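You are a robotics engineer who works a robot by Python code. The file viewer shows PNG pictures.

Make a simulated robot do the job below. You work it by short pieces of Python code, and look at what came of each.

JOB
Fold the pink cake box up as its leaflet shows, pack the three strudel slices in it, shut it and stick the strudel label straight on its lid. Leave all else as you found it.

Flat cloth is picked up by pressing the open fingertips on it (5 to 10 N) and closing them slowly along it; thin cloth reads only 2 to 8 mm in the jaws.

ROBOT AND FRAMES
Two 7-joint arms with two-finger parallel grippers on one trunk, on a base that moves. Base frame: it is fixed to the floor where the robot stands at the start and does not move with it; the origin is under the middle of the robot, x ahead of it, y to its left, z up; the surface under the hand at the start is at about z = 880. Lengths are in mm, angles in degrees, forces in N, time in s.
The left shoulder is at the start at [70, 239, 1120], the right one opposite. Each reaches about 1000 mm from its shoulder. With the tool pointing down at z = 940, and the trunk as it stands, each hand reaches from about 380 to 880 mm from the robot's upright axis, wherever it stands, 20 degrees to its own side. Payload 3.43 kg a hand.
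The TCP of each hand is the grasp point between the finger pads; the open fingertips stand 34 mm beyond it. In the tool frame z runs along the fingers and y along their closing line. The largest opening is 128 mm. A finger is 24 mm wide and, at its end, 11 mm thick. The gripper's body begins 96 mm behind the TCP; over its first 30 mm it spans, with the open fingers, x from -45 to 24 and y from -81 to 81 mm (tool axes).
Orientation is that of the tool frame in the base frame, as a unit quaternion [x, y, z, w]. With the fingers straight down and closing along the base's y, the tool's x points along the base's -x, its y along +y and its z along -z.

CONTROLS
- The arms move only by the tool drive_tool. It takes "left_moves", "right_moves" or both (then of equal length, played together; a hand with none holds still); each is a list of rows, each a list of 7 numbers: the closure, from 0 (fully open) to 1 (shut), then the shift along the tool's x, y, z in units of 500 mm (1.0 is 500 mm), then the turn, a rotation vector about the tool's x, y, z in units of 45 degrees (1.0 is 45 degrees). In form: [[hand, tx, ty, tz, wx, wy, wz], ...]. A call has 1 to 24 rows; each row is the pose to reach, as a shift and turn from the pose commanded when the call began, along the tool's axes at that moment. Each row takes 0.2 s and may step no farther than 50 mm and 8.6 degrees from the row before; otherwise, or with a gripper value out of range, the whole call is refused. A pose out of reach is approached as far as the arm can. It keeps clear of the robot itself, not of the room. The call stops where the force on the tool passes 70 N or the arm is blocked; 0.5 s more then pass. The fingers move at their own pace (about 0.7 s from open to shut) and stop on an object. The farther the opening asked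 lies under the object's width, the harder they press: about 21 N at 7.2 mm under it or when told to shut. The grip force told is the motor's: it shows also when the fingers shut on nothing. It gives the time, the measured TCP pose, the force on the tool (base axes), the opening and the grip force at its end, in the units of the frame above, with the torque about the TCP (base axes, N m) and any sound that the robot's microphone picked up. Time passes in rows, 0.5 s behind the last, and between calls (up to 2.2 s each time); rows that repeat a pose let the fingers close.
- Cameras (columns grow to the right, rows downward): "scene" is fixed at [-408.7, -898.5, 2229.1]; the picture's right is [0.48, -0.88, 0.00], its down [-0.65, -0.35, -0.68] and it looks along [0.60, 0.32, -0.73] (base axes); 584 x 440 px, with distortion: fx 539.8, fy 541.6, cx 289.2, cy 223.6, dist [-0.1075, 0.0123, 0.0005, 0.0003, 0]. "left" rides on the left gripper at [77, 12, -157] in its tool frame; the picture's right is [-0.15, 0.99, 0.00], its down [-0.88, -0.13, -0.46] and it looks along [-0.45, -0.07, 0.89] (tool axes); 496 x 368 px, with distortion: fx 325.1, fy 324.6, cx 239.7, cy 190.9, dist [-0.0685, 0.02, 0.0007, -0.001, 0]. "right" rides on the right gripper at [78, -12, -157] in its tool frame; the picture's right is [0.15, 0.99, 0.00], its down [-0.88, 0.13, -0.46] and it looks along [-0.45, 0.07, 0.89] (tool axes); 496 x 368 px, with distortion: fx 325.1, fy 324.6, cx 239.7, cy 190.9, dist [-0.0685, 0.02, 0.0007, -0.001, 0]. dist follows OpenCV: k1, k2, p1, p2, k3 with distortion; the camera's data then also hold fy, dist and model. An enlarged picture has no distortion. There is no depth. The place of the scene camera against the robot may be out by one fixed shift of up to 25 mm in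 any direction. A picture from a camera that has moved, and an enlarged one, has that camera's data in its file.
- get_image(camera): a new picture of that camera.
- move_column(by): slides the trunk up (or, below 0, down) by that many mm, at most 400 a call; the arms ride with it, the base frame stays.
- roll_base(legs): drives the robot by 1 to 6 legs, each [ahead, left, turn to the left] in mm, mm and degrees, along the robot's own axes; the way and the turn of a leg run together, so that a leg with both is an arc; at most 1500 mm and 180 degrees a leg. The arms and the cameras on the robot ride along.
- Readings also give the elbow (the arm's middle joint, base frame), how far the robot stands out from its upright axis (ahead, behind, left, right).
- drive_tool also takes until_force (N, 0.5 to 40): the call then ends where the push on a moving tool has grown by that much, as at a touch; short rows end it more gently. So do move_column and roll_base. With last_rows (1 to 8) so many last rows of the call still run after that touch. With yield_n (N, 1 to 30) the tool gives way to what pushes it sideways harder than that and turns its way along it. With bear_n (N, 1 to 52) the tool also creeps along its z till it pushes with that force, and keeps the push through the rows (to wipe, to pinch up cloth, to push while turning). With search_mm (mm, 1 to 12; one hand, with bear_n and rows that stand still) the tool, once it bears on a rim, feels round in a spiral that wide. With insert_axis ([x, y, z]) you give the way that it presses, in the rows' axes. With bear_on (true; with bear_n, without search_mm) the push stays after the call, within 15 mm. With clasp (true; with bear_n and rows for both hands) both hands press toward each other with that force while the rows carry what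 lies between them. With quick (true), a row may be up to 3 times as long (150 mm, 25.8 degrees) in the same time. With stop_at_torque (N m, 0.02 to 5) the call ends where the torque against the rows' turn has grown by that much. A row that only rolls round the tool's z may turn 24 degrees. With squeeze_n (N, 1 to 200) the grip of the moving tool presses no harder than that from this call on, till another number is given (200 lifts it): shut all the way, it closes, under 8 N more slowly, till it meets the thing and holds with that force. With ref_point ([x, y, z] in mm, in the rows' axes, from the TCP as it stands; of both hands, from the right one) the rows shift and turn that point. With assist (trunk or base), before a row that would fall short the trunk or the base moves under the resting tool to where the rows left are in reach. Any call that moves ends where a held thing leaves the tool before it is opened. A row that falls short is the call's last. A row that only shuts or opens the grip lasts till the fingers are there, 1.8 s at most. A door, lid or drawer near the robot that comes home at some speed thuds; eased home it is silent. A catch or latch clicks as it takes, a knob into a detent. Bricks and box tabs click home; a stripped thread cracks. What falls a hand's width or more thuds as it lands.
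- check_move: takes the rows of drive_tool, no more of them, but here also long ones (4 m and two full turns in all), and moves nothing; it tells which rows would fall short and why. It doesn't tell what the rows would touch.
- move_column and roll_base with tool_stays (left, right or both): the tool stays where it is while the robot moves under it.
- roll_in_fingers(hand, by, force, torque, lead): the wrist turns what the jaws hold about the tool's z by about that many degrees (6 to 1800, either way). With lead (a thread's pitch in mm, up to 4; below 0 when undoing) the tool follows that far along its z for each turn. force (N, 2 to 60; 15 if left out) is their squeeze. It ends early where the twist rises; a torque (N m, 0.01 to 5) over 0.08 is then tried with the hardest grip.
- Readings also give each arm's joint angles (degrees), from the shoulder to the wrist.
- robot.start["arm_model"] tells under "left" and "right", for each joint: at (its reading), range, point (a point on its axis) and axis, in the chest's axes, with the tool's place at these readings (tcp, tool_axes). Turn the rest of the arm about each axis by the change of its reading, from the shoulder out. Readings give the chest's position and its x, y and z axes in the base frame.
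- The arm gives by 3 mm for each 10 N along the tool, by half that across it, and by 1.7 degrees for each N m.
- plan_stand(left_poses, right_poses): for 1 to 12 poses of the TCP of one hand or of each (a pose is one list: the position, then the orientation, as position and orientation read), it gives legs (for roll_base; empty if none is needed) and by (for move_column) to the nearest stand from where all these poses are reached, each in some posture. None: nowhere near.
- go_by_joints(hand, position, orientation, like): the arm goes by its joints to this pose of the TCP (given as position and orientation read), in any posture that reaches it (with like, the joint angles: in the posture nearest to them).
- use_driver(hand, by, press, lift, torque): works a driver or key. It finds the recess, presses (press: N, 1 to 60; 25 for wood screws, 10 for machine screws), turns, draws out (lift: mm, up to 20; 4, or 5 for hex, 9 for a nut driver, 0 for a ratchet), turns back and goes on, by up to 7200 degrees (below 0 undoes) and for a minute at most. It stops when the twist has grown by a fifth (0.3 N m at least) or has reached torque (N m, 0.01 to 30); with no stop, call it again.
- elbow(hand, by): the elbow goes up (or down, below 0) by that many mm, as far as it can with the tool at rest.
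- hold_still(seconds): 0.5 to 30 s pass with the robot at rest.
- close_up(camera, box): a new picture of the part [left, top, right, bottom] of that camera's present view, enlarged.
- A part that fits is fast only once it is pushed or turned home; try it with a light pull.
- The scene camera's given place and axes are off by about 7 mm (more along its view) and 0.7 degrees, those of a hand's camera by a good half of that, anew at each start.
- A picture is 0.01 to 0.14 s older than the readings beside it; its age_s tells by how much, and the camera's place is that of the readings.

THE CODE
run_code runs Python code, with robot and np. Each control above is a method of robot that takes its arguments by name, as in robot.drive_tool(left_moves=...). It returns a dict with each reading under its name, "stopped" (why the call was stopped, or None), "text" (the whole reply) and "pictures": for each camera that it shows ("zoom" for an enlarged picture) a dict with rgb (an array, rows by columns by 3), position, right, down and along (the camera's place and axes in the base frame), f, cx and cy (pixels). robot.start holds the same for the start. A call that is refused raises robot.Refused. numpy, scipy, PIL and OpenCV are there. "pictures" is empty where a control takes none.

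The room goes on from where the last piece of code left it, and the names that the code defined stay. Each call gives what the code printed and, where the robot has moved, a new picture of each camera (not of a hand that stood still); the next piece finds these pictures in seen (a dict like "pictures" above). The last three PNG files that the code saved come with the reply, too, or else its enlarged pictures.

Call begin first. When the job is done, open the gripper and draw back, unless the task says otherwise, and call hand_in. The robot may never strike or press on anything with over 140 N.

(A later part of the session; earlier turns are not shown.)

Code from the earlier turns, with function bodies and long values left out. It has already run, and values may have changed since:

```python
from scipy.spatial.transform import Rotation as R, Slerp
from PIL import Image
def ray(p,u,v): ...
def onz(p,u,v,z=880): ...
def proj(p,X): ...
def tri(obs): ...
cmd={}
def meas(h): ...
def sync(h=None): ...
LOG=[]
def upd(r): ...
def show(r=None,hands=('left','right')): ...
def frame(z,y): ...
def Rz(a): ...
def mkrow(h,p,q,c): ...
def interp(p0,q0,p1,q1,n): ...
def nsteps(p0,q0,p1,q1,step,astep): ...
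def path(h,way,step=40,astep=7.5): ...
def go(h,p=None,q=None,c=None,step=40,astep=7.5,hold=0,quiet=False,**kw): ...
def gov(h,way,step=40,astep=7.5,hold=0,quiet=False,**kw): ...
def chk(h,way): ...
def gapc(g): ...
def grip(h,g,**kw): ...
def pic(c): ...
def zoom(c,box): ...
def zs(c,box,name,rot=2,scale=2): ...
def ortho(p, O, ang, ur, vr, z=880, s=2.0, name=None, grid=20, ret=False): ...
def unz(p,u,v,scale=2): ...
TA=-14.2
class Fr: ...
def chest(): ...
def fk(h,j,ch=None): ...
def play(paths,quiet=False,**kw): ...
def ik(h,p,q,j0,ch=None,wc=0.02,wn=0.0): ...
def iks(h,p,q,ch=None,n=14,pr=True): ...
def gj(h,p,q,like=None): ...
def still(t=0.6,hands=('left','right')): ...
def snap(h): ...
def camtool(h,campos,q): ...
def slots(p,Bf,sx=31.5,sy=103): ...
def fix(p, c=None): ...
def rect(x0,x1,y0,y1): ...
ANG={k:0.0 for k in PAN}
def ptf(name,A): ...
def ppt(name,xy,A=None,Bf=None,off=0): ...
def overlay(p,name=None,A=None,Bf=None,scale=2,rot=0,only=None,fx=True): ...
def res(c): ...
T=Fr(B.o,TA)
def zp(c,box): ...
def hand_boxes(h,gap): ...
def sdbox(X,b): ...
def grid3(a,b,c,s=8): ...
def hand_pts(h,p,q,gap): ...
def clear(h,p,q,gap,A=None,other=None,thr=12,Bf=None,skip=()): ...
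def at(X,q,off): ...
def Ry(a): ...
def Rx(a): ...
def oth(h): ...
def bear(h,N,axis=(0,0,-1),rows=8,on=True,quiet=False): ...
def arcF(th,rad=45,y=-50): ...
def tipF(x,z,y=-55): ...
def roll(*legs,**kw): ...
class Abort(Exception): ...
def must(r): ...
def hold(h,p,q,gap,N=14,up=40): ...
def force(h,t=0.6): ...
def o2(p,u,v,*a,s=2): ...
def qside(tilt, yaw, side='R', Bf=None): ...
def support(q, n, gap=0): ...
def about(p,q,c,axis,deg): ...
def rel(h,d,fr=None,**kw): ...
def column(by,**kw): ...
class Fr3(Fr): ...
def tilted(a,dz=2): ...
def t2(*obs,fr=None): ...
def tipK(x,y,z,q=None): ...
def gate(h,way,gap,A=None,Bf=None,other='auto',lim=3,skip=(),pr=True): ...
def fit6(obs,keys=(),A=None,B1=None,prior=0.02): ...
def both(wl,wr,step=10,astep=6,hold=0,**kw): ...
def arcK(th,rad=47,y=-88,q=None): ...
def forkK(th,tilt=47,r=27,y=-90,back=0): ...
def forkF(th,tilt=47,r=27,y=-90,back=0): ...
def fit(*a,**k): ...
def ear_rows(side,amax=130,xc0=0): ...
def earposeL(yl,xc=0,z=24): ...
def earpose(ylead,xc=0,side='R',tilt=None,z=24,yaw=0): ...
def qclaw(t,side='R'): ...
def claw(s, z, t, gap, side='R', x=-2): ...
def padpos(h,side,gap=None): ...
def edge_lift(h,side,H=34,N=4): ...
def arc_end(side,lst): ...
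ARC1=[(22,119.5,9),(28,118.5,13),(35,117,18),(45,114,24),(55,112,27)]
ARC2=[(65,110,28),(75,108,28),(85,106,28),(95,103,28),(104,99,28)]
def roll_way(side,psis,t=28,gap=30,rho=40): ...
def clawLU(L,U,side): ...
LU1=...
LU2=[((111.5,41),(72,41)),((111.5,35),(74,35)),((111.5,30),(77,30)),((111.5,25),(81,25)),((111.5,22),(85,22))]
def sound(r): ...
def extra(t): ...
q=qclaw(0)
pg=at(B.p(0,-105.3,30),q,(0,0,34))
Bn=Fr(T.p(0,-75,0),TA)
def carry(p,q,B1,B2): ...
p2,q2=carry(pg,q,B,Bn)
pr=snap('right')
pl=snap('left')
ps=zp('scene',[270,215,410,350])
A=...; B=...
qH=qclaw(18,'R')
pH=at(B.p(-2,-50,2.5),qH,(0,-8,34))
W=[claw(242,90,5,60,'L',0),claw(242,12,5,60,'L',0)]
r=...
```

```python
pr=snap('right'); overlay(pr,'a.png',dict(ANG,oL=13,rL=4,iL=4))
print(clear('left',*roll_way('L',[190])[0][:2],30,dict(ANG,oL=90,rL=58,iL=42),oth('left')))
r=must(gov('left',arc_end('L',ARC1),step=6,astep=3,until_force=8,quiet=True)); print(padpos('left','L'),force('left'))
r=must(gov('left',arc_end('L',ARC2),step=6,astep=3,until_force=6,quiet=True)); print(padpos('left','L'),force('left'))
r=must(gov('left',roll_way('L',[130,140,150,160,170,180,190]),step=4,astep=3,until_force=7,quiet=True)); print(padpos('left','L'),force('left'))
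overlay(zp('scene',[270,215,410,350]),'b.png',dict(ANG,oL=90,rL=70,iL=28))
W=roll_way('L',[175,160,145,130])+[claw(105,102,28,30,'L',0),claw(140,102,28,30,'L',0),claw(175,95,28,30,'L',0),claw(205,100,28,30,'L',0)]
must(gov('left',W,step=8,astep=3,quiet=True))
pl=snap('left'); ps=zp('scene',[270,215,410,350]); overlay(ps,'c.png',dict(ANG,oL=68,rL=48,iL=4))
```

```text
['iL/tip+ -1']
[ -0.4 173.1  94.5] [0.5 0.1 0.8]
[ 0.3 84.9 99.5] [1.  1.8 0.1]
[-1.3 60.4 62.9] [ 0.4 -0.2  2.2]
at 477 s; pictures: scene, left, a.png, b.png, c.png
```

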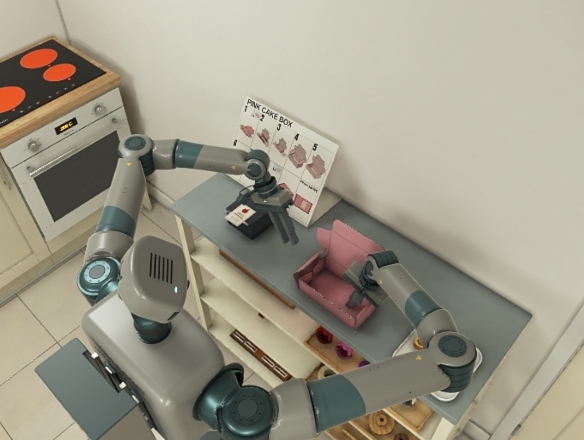

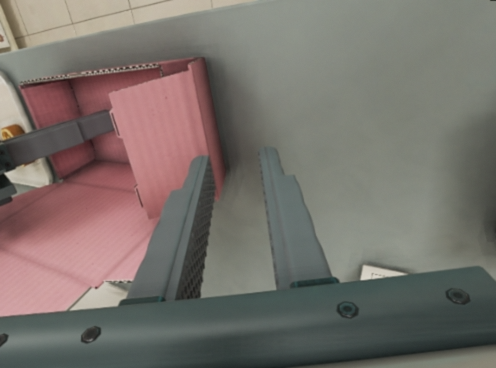

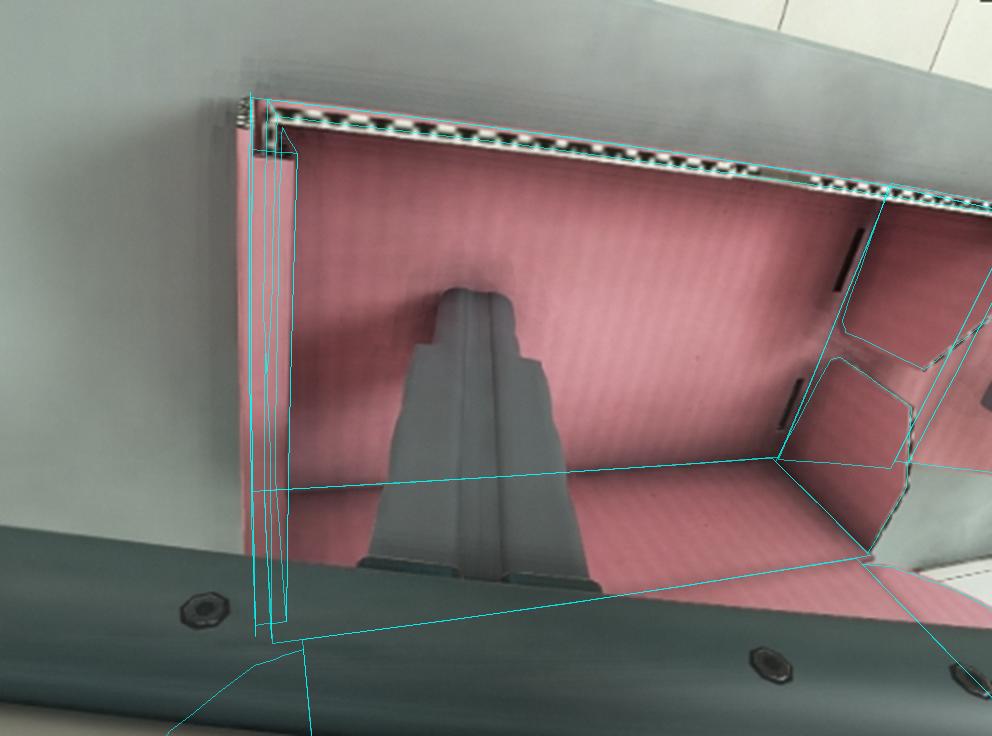

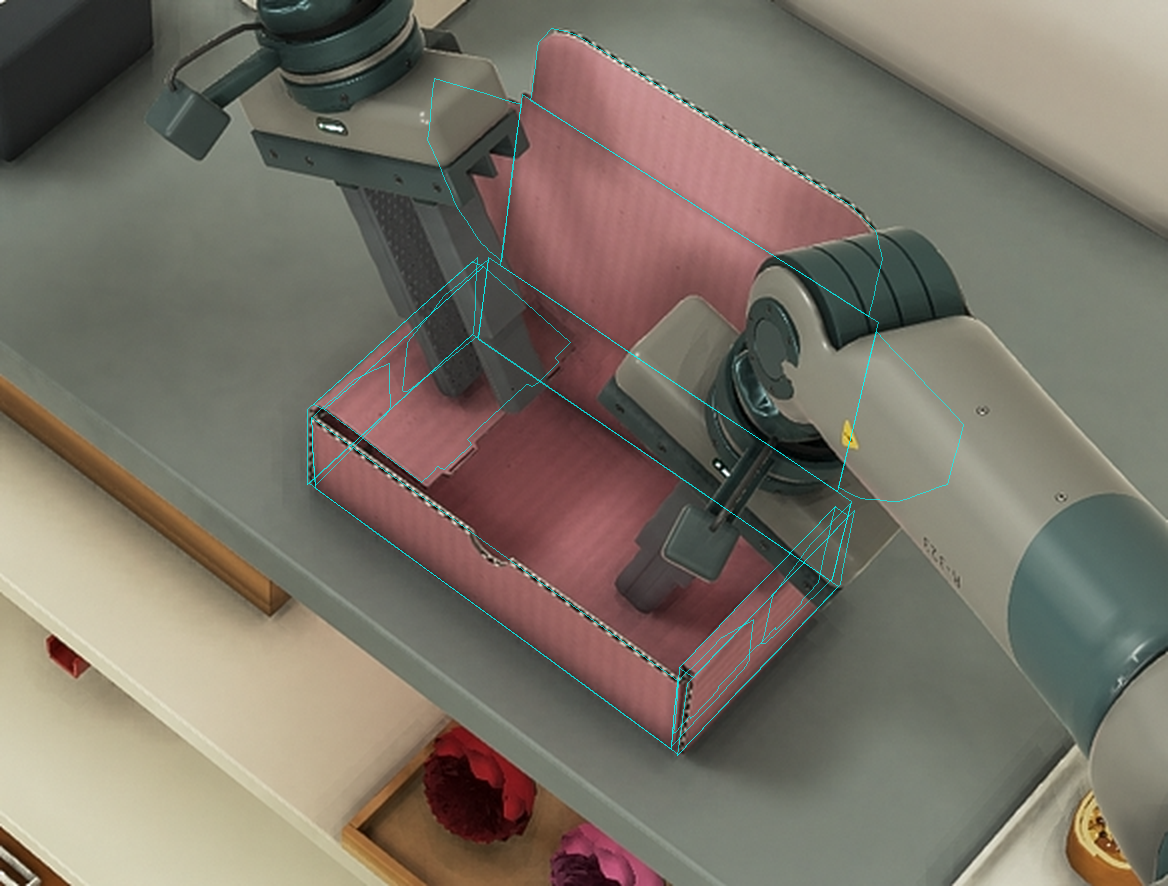

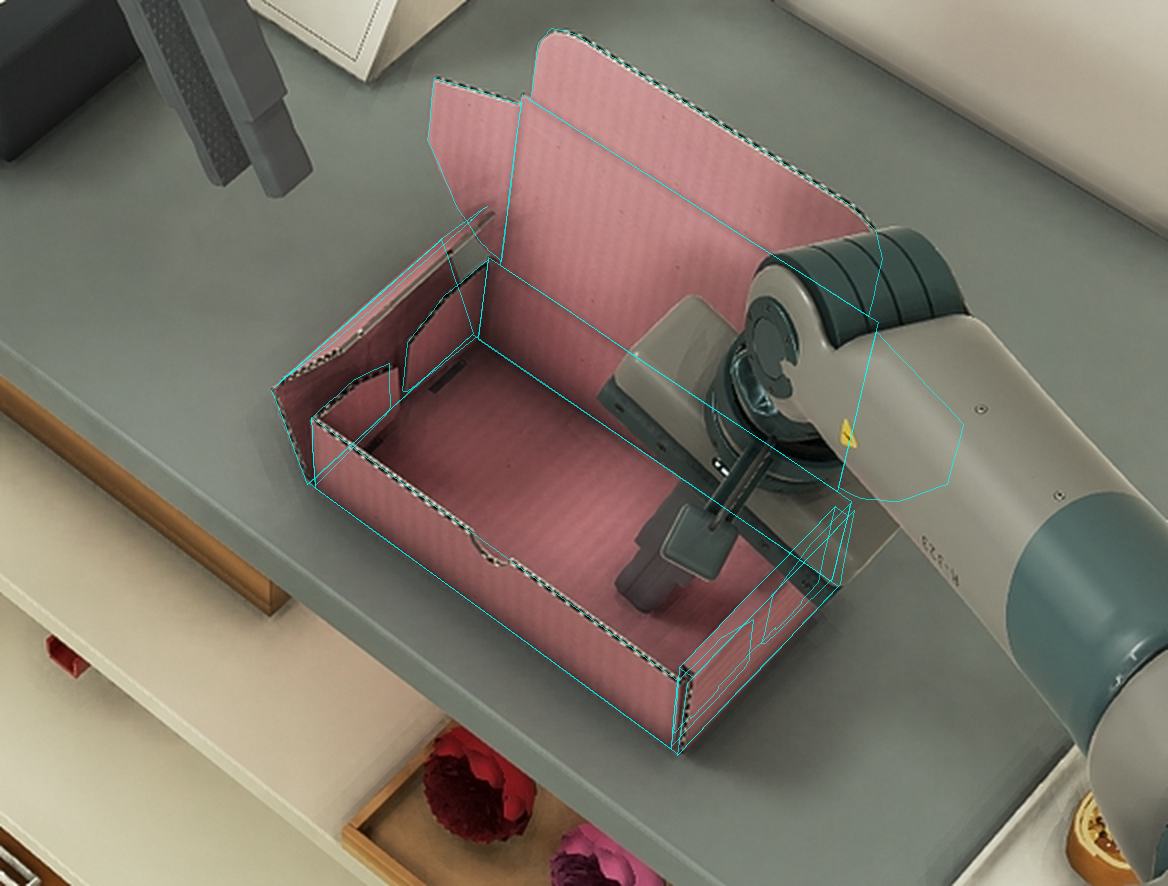

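```python
ANG.update(oL=68,rL=48,iL=6)
W0=[clawLU((170,44),(137,88),'L'),clawLU((150,44),(117,88),'L')]
print(clear('left',*clawLU(*LU2[0],'L')[:2],40,dict(ANG,oL=90,rL=88,iL=37),oth('left')))
if gate('left',W0,55,lim=0):
    must(go('left',*W0[0],step=20,quiet=True)); must(go('left',*W0[1],step=8,quiet=True))
    r=must(gov('left',[clawLU(*a,'L') for a in LU1],step=4,astep=3,until_force=8,quiet=True)); print(padpos('left','L'),force('left'))
    for a in LU2[:-1]+[((111.5,23),(84,23))]:
        r=go('left',*clawLU(*a,'L'),step=3,astep=3,until_force=8,quiet=True); print(extra(r['text']),padpos('left','L'),B.iv(r['left_ft_force']),r['left_finger_gap'],r['left_grasp_force'])
        if r['stopped'] and 'held thing' not in r['stopped']: break
    overlay(snap('right'),'a.png',dict(ANG,oL=90,rL=88,iL=64));overlay(snap('left'),'b.png',dict(ANG,oL=90,rL=88,iL=64))
```

```text
['eFL/tip+ 5', 'eKL/tip+ 4', 'oL/tip+ 2', 'rL/tip+ 2', 'iL/tip- 2', 'iL/tip+ 10', 'other/body 17']
  0 []
  1 ['iL/tip- 4']
every row is in reach
[  0.3 110.1  45.9] [ 0.4 -0.4  1.9]
[] [ -0.2 110.1  42.9] [-0.4 -0.2  2.7] 39.8 0.1
[] [  0.4 109.6  36.5] [-0.4  1.6  4.2] 35.7 2.9
[] [  0.2 109.   32.5] [0.1 0.3 1.7] 34.7 2.2
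['stopped in row 2 (left hand): the held thing left the tool; the commanded pose is now the measured one'] [ -0.1 112.   31.6] [ 0.1 -2.2 -0.1] 33.9 0.7
["stopped in row 3 (left hand): the force on the tool changed by as much as was asked; the commanded pose now lies on the row's line, as far along as the tool got"] [ -0.5 107.8  31.3] [-0.5  0.9  0.8] 28.1 1.5
at 492 s; pictures: scene, left, a.png, b.png
```

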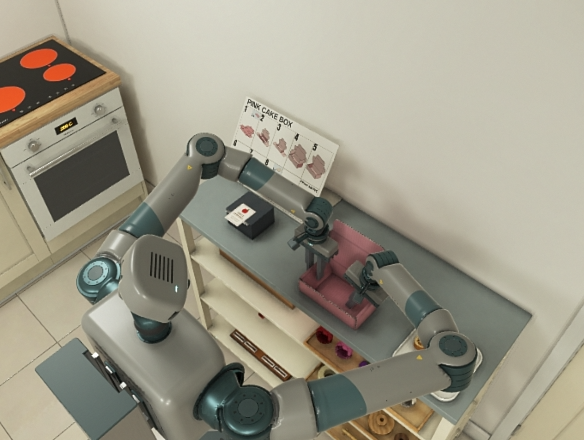

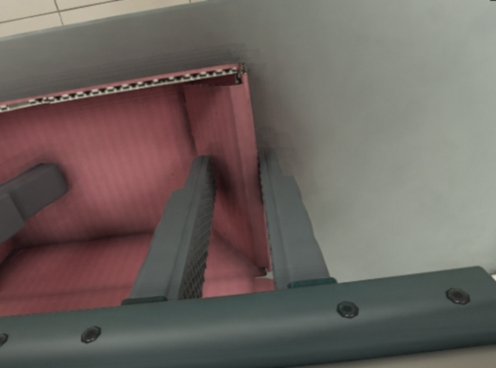

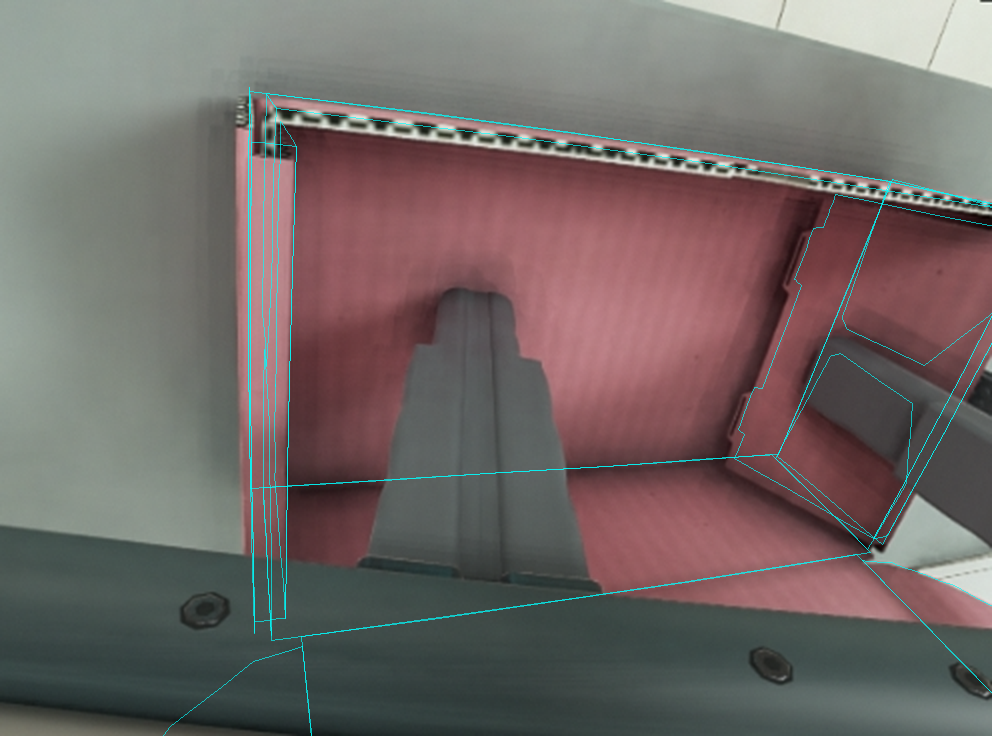

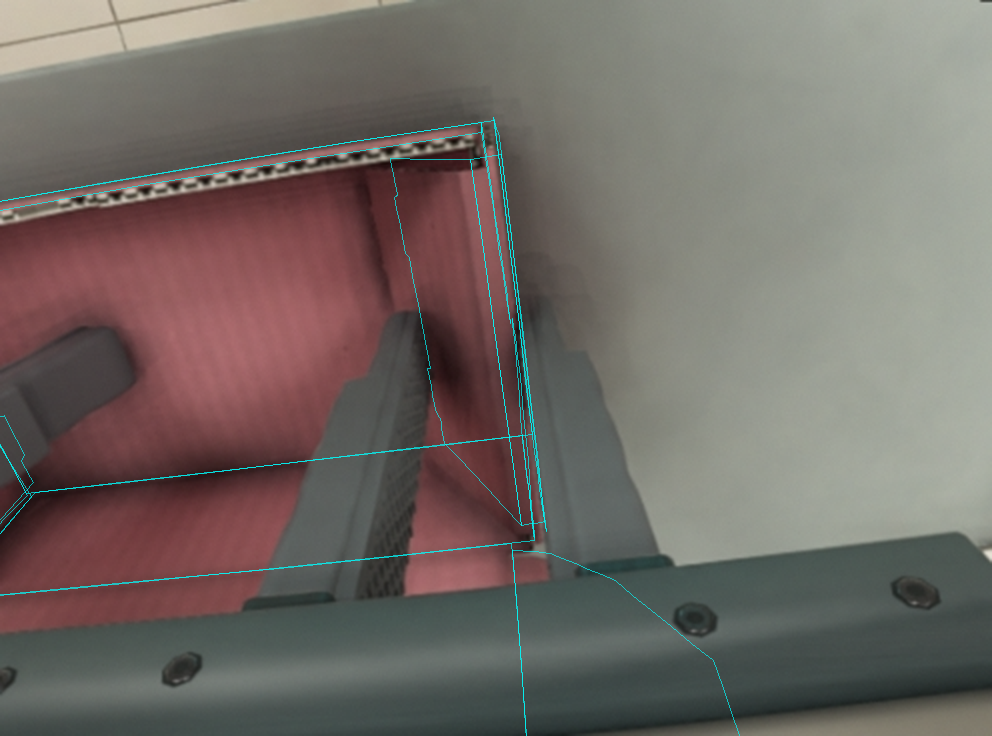

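```python
for s_,z,g in ((111,27,29),(111,23,26),(110.5,22,22),(110,23,18),(109.5,24.5,14),(109.5,25.5,10),(109.5,25.5,4)):
    p,q,c=claw(s_,z,0,max(g,9),'L',0)
    r=go('left',p,q,gapc(g),step=2,hold=2,quiet=True)
    print(g,extra(r['text']),padpos('left','L'),B.iv(r['left_ft_force']),r['left_finger_gap'],r['left_grasp_force'])
    if np.linalg.norm(r['left_ft_force'])>14: break
overlay(snap('right'),'a.png',dict(ANG,oL=90,rL=90,iL=90))
```

```text
29 [] [  0.6 110.7  26.8] [ 0.  -0.9  1.3] 27.5 1.1
26 [] [  1.  109.6  23.7] [-0.8 -2.4  2.4] 26.1 1.2
22 [] [  1.5 108.8  22.9] [ 0.3 -3.3  3.9] 22.9 2.2
18 [] [  0.2 110.8  22.2] [-1.8 -2.8  1.3] 21.6 12.0
14 [] [  1.7 110.2  24.7] [ 0.5 -4.7 -2. ] 19.8 17.8
10 [] [ -0.  109.5  24.3] [ 1.9 -6.1  0.8] 16.2 17.8
4 [] [ -0.1 109.6  24.4] [ 0.1 -6.2  0.3] 15.7 17.1
at 499 s; pictures: scene, left, a.png
```

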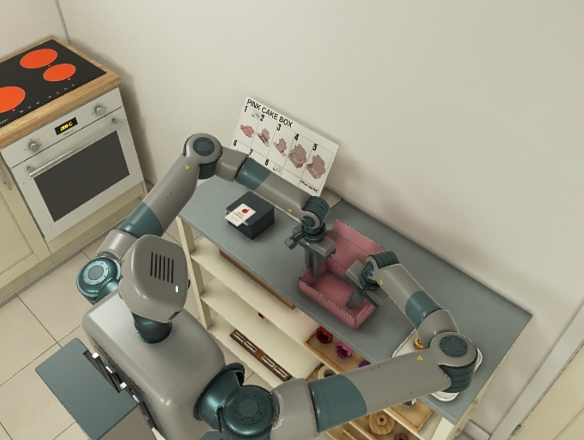

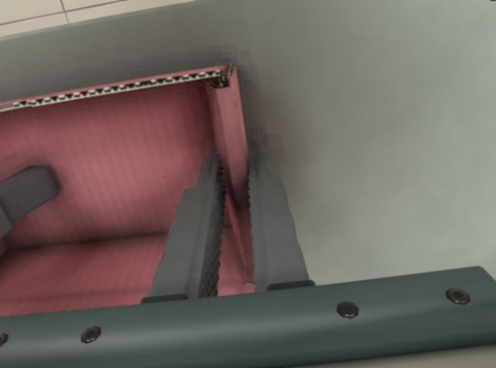

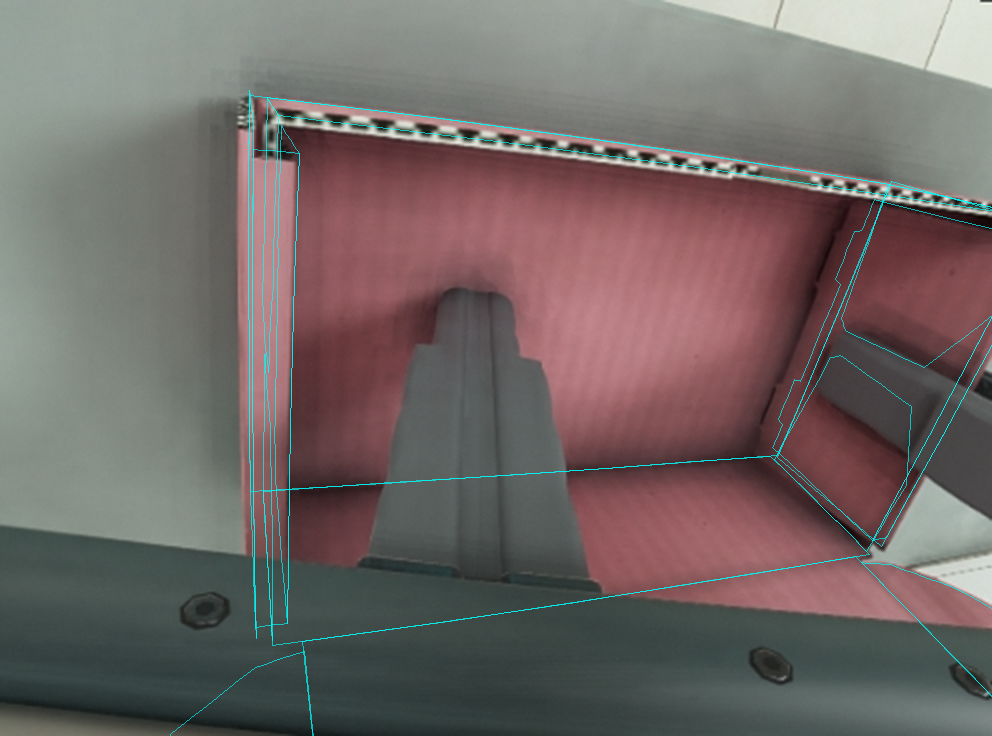

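```python
for s_,z in ((110,27),(110,28.5),(110.5,30),(110.5,31.5)):
    p,q,c=claw(s_,z,0,9,'L',0)
    r=go('left',p,q,gapc(2),step=1,hold=2,quiet=True)
    print(z,extra(r['text']),padpos('left','L'),B.iv(r['left_ft_force']),r['left_finger_gap'],r['left_grasp_force'])
    if r['left_finger_gap']<11 or np.linalg.norm(r['left_ft_force'])>14: break
zs('right',[360,90,470,245],'a.png',rot=0,scale=1.6)
```

```text
27 [] [  0.  109.9  25.4] [ 1.5 -5.9 -2.1] 14.0 13.1
28.5 [] [  1.5 109.7  26.5] [-0.4 -2.1 -4.9] 8.4 21.0
at 501 s; pictures: scene, left, a.png
```

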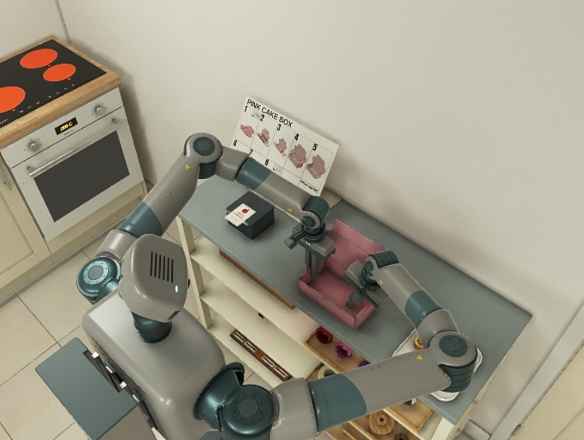

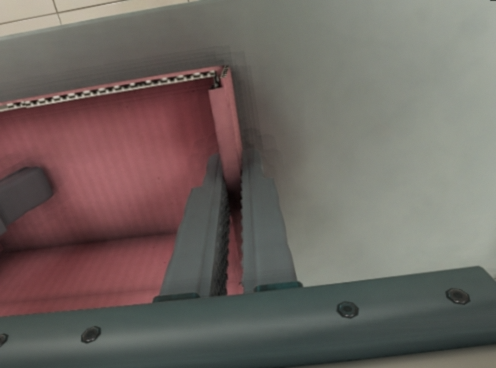

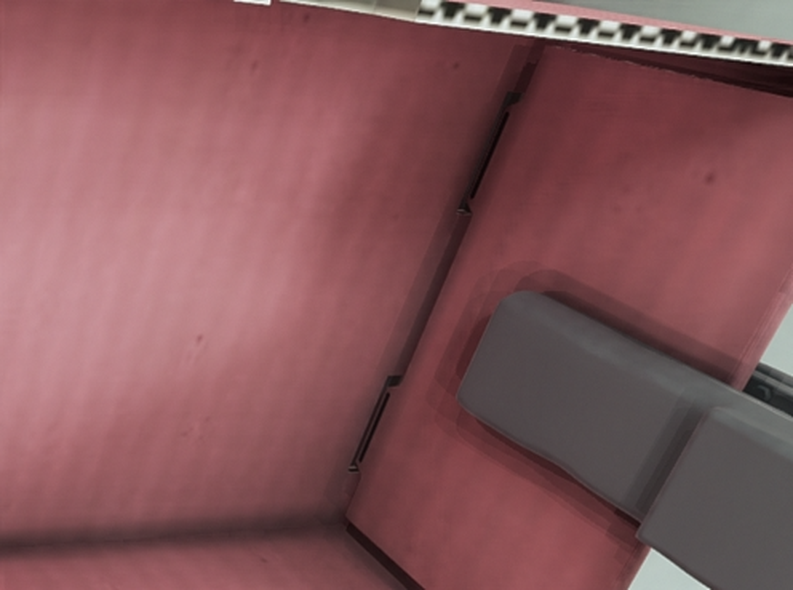

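```python
for z in (25,23,21.5):
    p,q,c=claw(109.8,z,0,9,'L',0)
    r=go('left',p,q,gapc(2),step=1,hold=2,quiet=True)
    print(z,extra(r['text']),padpos('left','L'),B.iv(r['left_ft_force']),r['left_finger_gap'],r['left_grasp_force'])
r=go('left',p+B.v([0,-1,0]),q,gapc(13),hold=4); print(padpos('left','L'))
zs('right',[360,90,470,245],'a.png',rot=0,scale=1.6)
zs('left',[170,50,290,300],'b.png',rot=0,scale=1.6)
```

```text
25 [] [  1.6 109.7  26.5] [-1.2 -0.4  3.1] 8.4 20.9
23 [] [  1.6 109.7  26.5] [-0.8  0.   6.5] 8.4 21.0
21.5 [] [  1.6 109.7  26.4] [-2.2  0.8 11.6] 8.4 20.8
t=505.3 stop=None
  L p=[ 495.9 -479.5  934.8] z=[-0.    -0.002 -1.   ] y=[ 0.242  0.97  -0.002] F=[-0.2  0.2 -0.7] T=[-0.06, -0.03, 0.02] gap=13.4 gf=0.2
  left joints allow a turn about the tool's z of: [60.0, -290.0]
[  0.2 111.5  20.8]
at 505 s; pictures: scene, left, a.png, b.png
```

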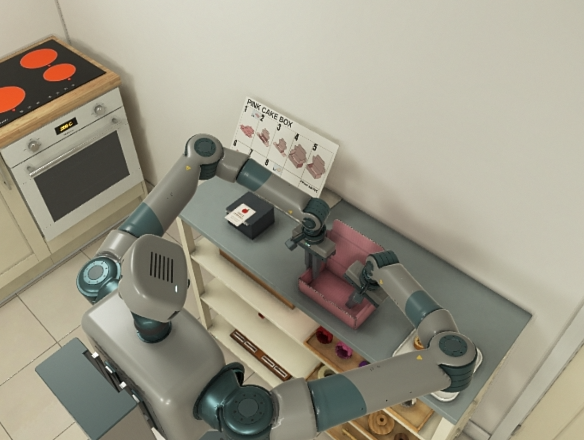

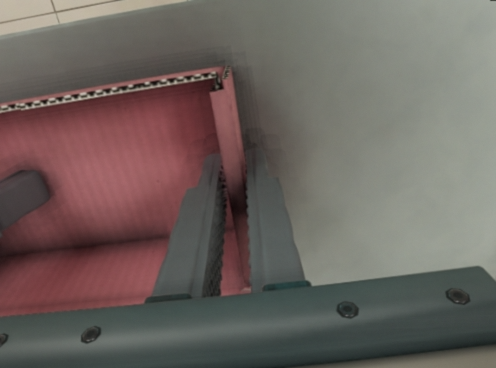

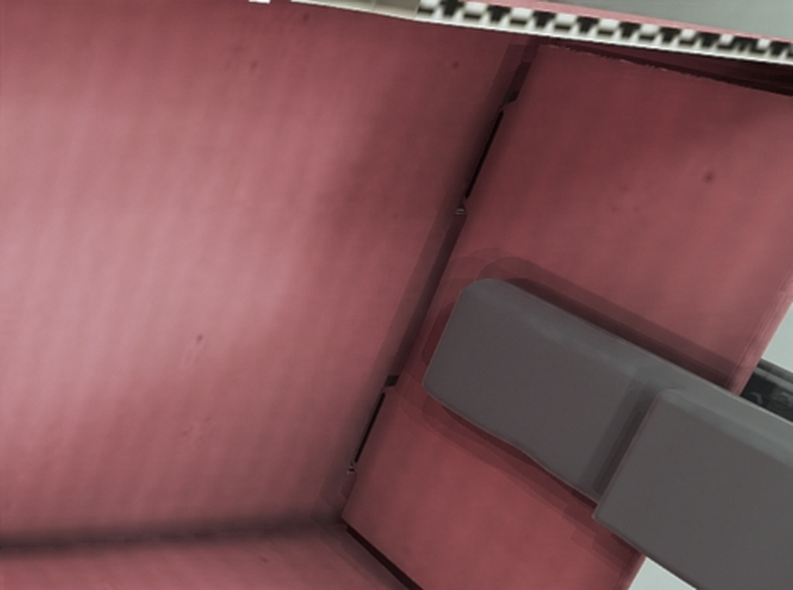

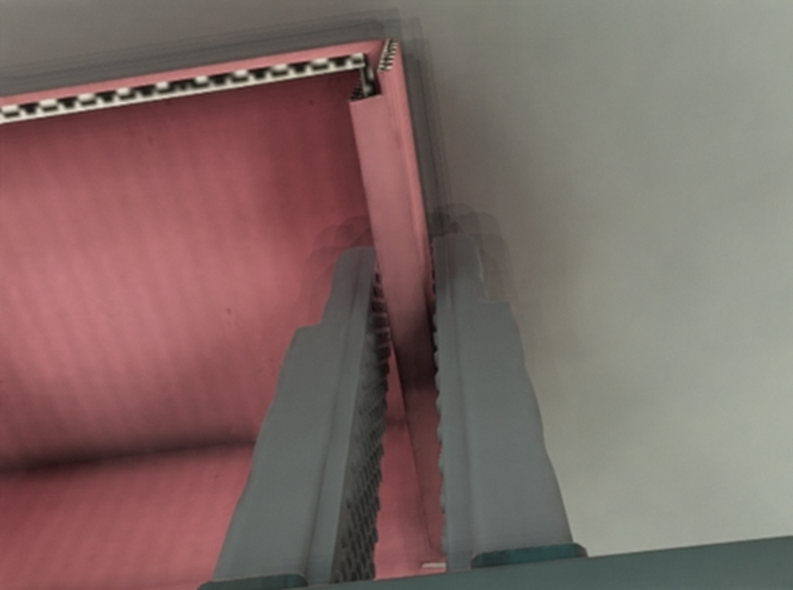

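```python
r=go('left',c=gapc(20),hold=3)
pa=zs('right',[360,90,470,245],'a.png',rot=0,scale=1.6)
r=go('left',c=gapc(36),hold=3)
pb=zs('right',[360,90,470,245],'b.png',rot=0,scale=1.6)
```

```text
t=506.5 stop=None
  L p=[ 496.  -479.7  934.6] z=[-0.    -0.002 -1.   ] y=[ 0.242  0.97  -0.002] F=[-0.2  0.4 -1. ] T=[-0.02, -0.02, -0.03] gap=20.5 gf=0.1
  left joints allow a turn about the tool's z of: [60.0, -290.0]
t=507.7 stop=None
  L p=[ 496.  -479.4  934.9] z=[-0.    -0.002 -1.   ] y=[ 0.242  0.97  -0.002] F=[-0.2 -1.1  0.4] T=[-0.02, 0.03, 0.0] gap=36.4 gf=0.1
  left joints allow a turn about the tool's z of: [60.0, -290.0]
at 508 s; pictures: scene, left, a.png, b.png
```

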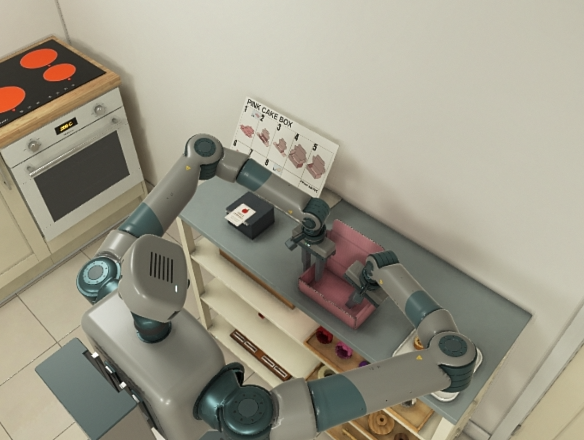

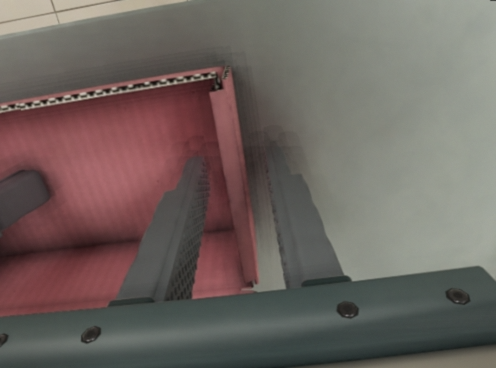

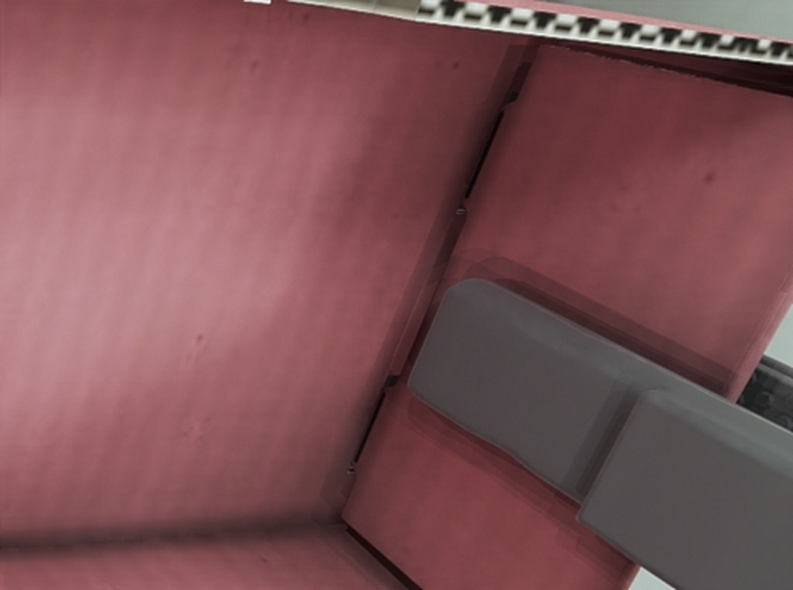

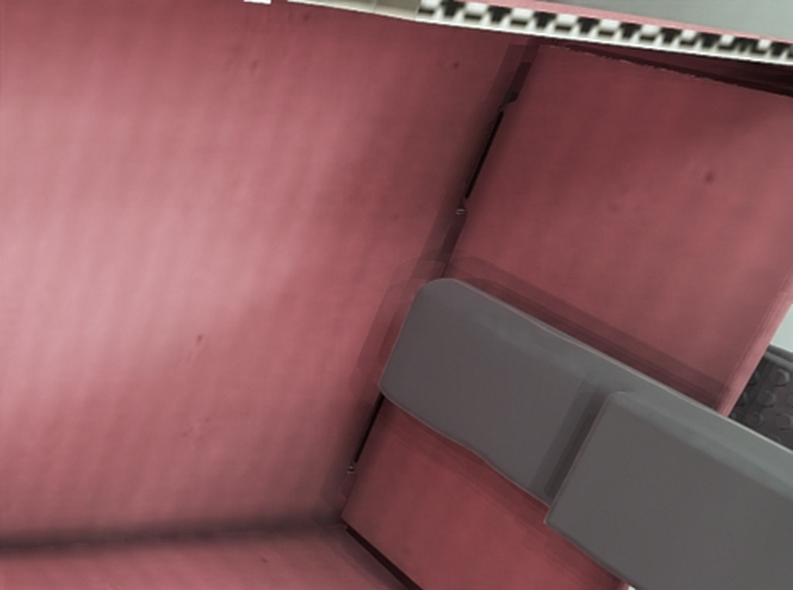

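```python
ANG.update(oL=90,rL=90,iL=90,F=88,K=87)
must(rel('left',[0,0,58],step=20,quiet=True))
q=qclaw(0,'L')
must(go('left',at(B.p(0,104.5,75),q,(0,0,34)),q,c=1,hold=3,quiet=True))
r=go('left',at(B.p(0,104.5,52),q,(0,0,34)),step=1,until_force=3,quiet=True); print(extra(r['text']),B.inv(meas('left')[0])-[0,0,34])
r=bear('left',12,on=False); print(B.inv(meas('left')[0])-[0,0,34])
zs('right',[360,90,470,245],'a.png',rot=0,scale=1.6)
must(rel('left',[0,0,25],step=5))
zs('right',[360,90,470,245],'b.png',rot=0,scale=1.6)
```

```text
["stopped in row 14 (left hand): the force on the tool changed by as much as was asked; the commanded pose now lies on the row's line, as far along as the tool got"] [  1.  105.8  64.4]
t=514.8 stop=None
  L p=[ 496.9 -478.8  978. ] z=[-0.    -0.004 -1.   ] y=[ 0.242  0.97  -0.004] F=[ 0.1  2.8 11.8] T=[0.07, 0.15, -0.02] gap=0.2 gf=14.9
  left joints allow a turn about the tool's z of: [60.0, -300.0]
[  1.  105.7  64. ]
t=516.4 stop=None
  L p=[ 496.1 -479.3  997. ] z=[ 0.002 -0.004 -1.   ] y=[ 0.24   0.971 -0.004] F=[-0.4  0.8  0. ] T=[0.03, -0.01, 0.02] gap=0.2 gf=14.9
  left joints allow a turn about the tool's z of: [60.0, -300.0]
at 516 s; pictures: scene, left, a.png, b.png
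```

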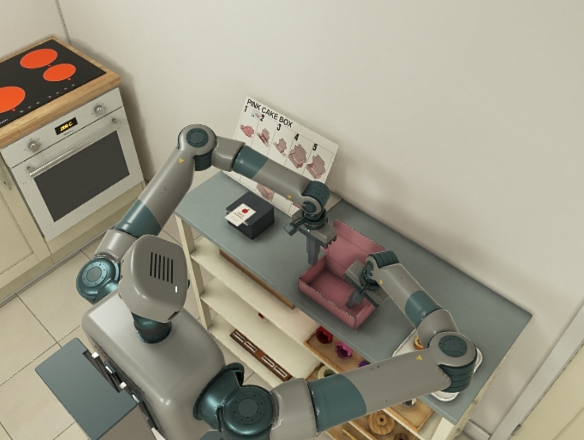

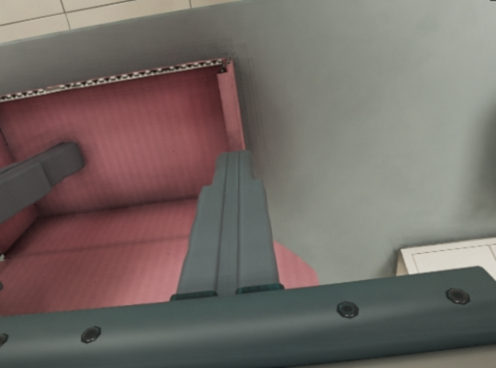

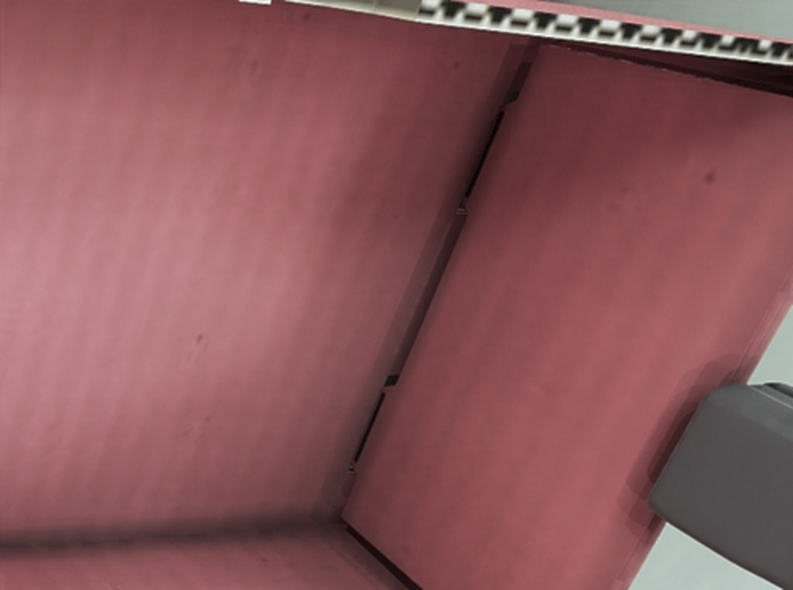

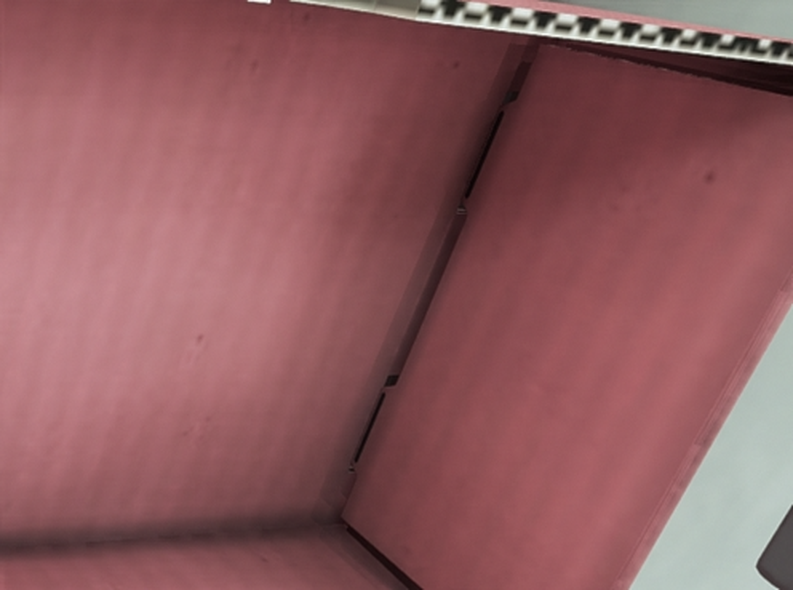

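```python
must(go('left',at(B.p(0,96,72),q,(0,0,34)),q,c=1,step=10,quiet=True))
r=go('left',at(B.p(0,96,55),q,(0,0,34)),step=1,until_force=3,quiet=True); print(extra(r['text']),B.inv(meas('left')[0])-[0,0,34])
r=bear('left',12,on=False); print(B.inv(meas('left')[0])-[0,0,34])
zs('right',[360,90,470,245],'a.png',rot=0,scale=1.6)
must(rel('left',[0,0,25],step=5))
zs('right',[360,90,470,245],'b.png',rot=0,scale=1.6)
```

```text
["stopped in row 6 (left hand): the force on the tool changed by as much as was asked; the commanded pose now lies on the row's line, as far along as the tool got"] [ 0.9 95.1 63.6]
t=520.9 stop=None
  L p=[ 493.5 -487.8  977.3] z=[ 0.002 -0.002 -1.   ] y=[ 0.24   0.971 -0.002] F=[-0.4 -0.2 12.9] T=[0.14, 0.15, 0.05] gap=0.2 gf=14.9
  left joints allow a turn about the tool's z of: [60.0, -300.0]
[-0.1 96.2 63.3]
t=522.3 stop=None
  L p=[ 492.3 -488.1  995.3] z=[ 0.001 -0.004 -1.   ] y=[ 0.242  0.97  -0.004] F=[-1.   0.7 -0.3] T=[0.01, 0.0, 0.04] gap=0.2 gf=14.9
  left joints allow a turn about the tool's z of: [60.0, -300.0]
at 522 s; pictures: scene, left, a.png, b.png
```

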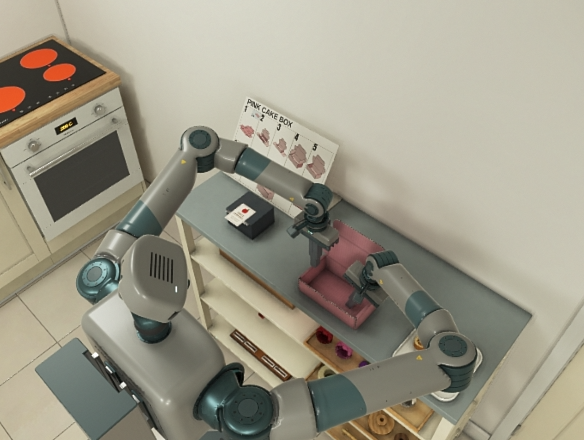

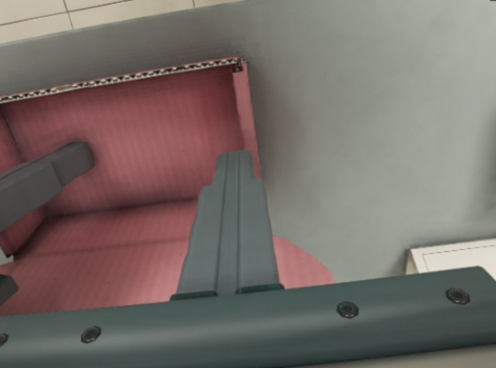

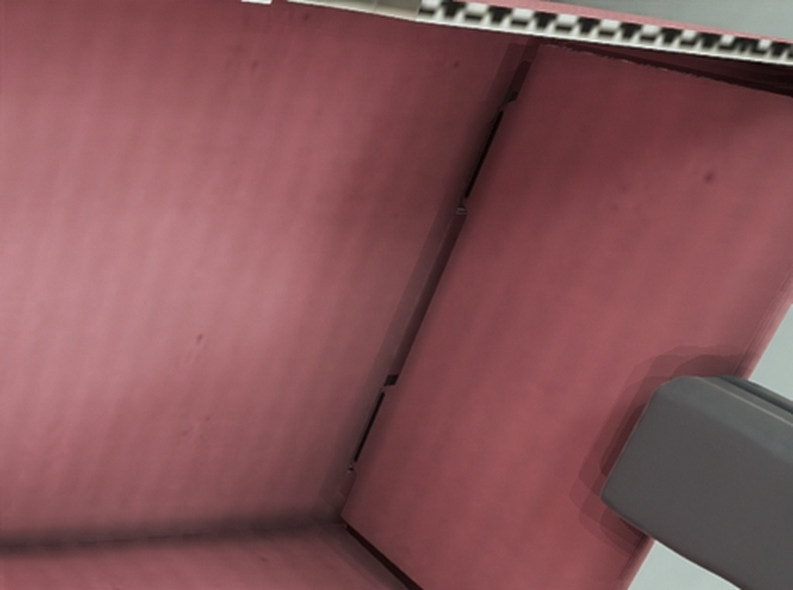

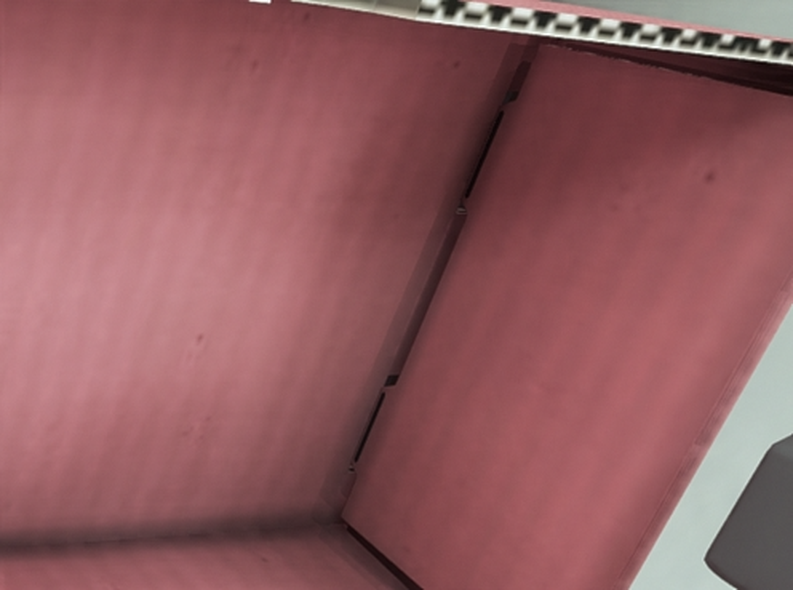

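```python
print([(t.split('\n')[0],[l for l in t.split('\n') if 'heard' in l]) for t in LOG if t and 'heard' in t])
must(go('left',B.p(-40,220,220),qclaw(10,'L'),c=0,quiet=True))
sync('right'); must(rel('right',[0,0,8],step=4,quiet=True)); must(rel('right',[-10,0,90],B,step=25,quiet=True))
def lookat(h,campos,target,up=(0,0,1),v=-60):
    # camera at campos, target seen v px above the picture centre; picture down along 'up'
    al=np.array(target,float)-campos; al/=np.linalg.norm(al); dn=np.array(up,float); dn=dn-al*(dn@al); dn/=np.linalg.norm(dn); rt=np.cross(dn,al)
    Mc=np.stack([rt,dn,al],1)@R.from_euler('x',np.arctan(v/325)).as_matrix()
    s=-1 if h=='left' else 1
    Ct=np.stack([[0.1475*s,0.989,0],[-0.8803,0.131*s,-0.456],[-0.4508,0.068*s,0.89]],1)
    q=R.from_matrix(Mc@Ct.T); return camtool(h,campos,q),q
p,q=lookat('right',B.p(-40,-200,270),B.p(0,100,5),v=-80); print(B.inv(p),B.iv(q.apply([0,0,1])))
if gate('right',[(p,q)],128,lim=8):
    must(go('right',p,q,c=0,quiet=True)); upd(robot.hold_still(seconds=.6))
    pr=snap('right'); uv=proj(fix(pr),B.p(0,101,15))[0]; zs('right',[uv[0]-65,uv[1]-45,uv[0]+65,uv[1]+50],'a.png',scale=2)
```

```text
[('time: 420.6', ['heard: click, click'])]
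[-19.8 -45.9 188. ] [ 0.1  0.6 -0.8]
  0 ['lid/tip- 10', 'tuck/fin- 7', 'tuck/tip- 11']
right hand would fall short: row 2 (row 2: joint 7 at its end (1 is at the shoulder); short by 11.0 mm and 16.0 degrees; another posture of the arm reaches the last pose; with assist the robot looks for a place from which the rows are in reach)
at 526 s; pictures: scene, right, left
```

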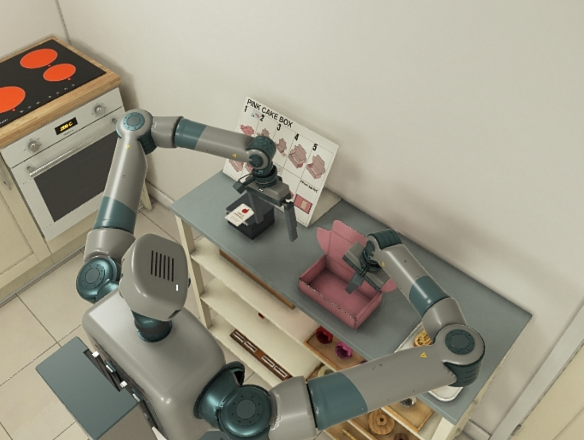

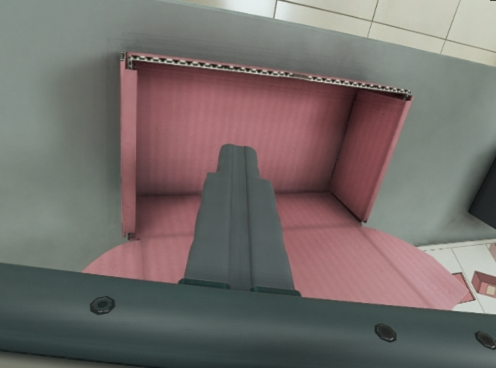

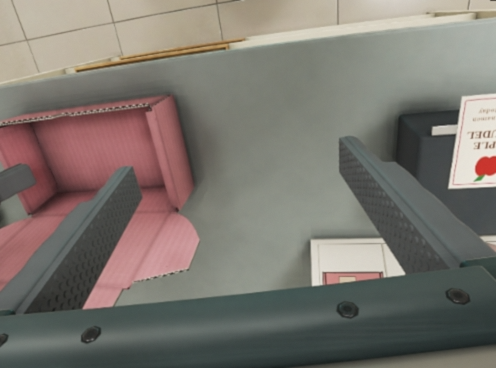

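```python
q=qclaw(0); p=at(B.p(5,12,15),q,(0,0,34))
must(go('right',p+[0,0,70],q,c=1,quiet=True)); must(go('right',p,q,step=15,until_force=3,quiet=True)); upd(robot.hold_still(seconds=.6))
pr=snap('right')
def zat(h,X,w,name=None,rot=0,scale=1.6,hh=None):
    uv=proj(fix(snap(h) if h!='scene' else pic('scene')),X)[0]; hh=hh or w*0.75
    W,H=(584,440) if h=='scene' else (496,368)
    u=np.clip(uv[0],w/2,W-w/2);v=np.clip(uv[1],hh/2,H-hh/2)
    p=zp(h,[u-w/2,v-hh/2,u+w/2,v+hh/2])
    if name:
        im=Image.fromarray(np.rot90(p['rgb'],rot).copy()); im.resize((int(im.width*scale),int(im.height*scale)),Image.LANCZOS).save(name)
    return p
def stretch(p,g=0.7):
    a=p['rgb'].astype(float); a=(a/np.percentile(a,99.5)).clip(0,1)**g*255; return a.astype(np.uint8)
ims=[stretch(zat('right',B.p(x,y,4),70)) for y in (101,-101) for x in (-31,31)]
Image.fromarray(np.vstack([np.hstack([ims[2],ims[0]]),np.hstack([ims[3],ims[1]])])).resize((1400,1040),Image.LANCZOS).save('a.png')
overlay(pr,'b.png')
```

```text
at 531 s; pictures: scene, right, a.png, b.png
```

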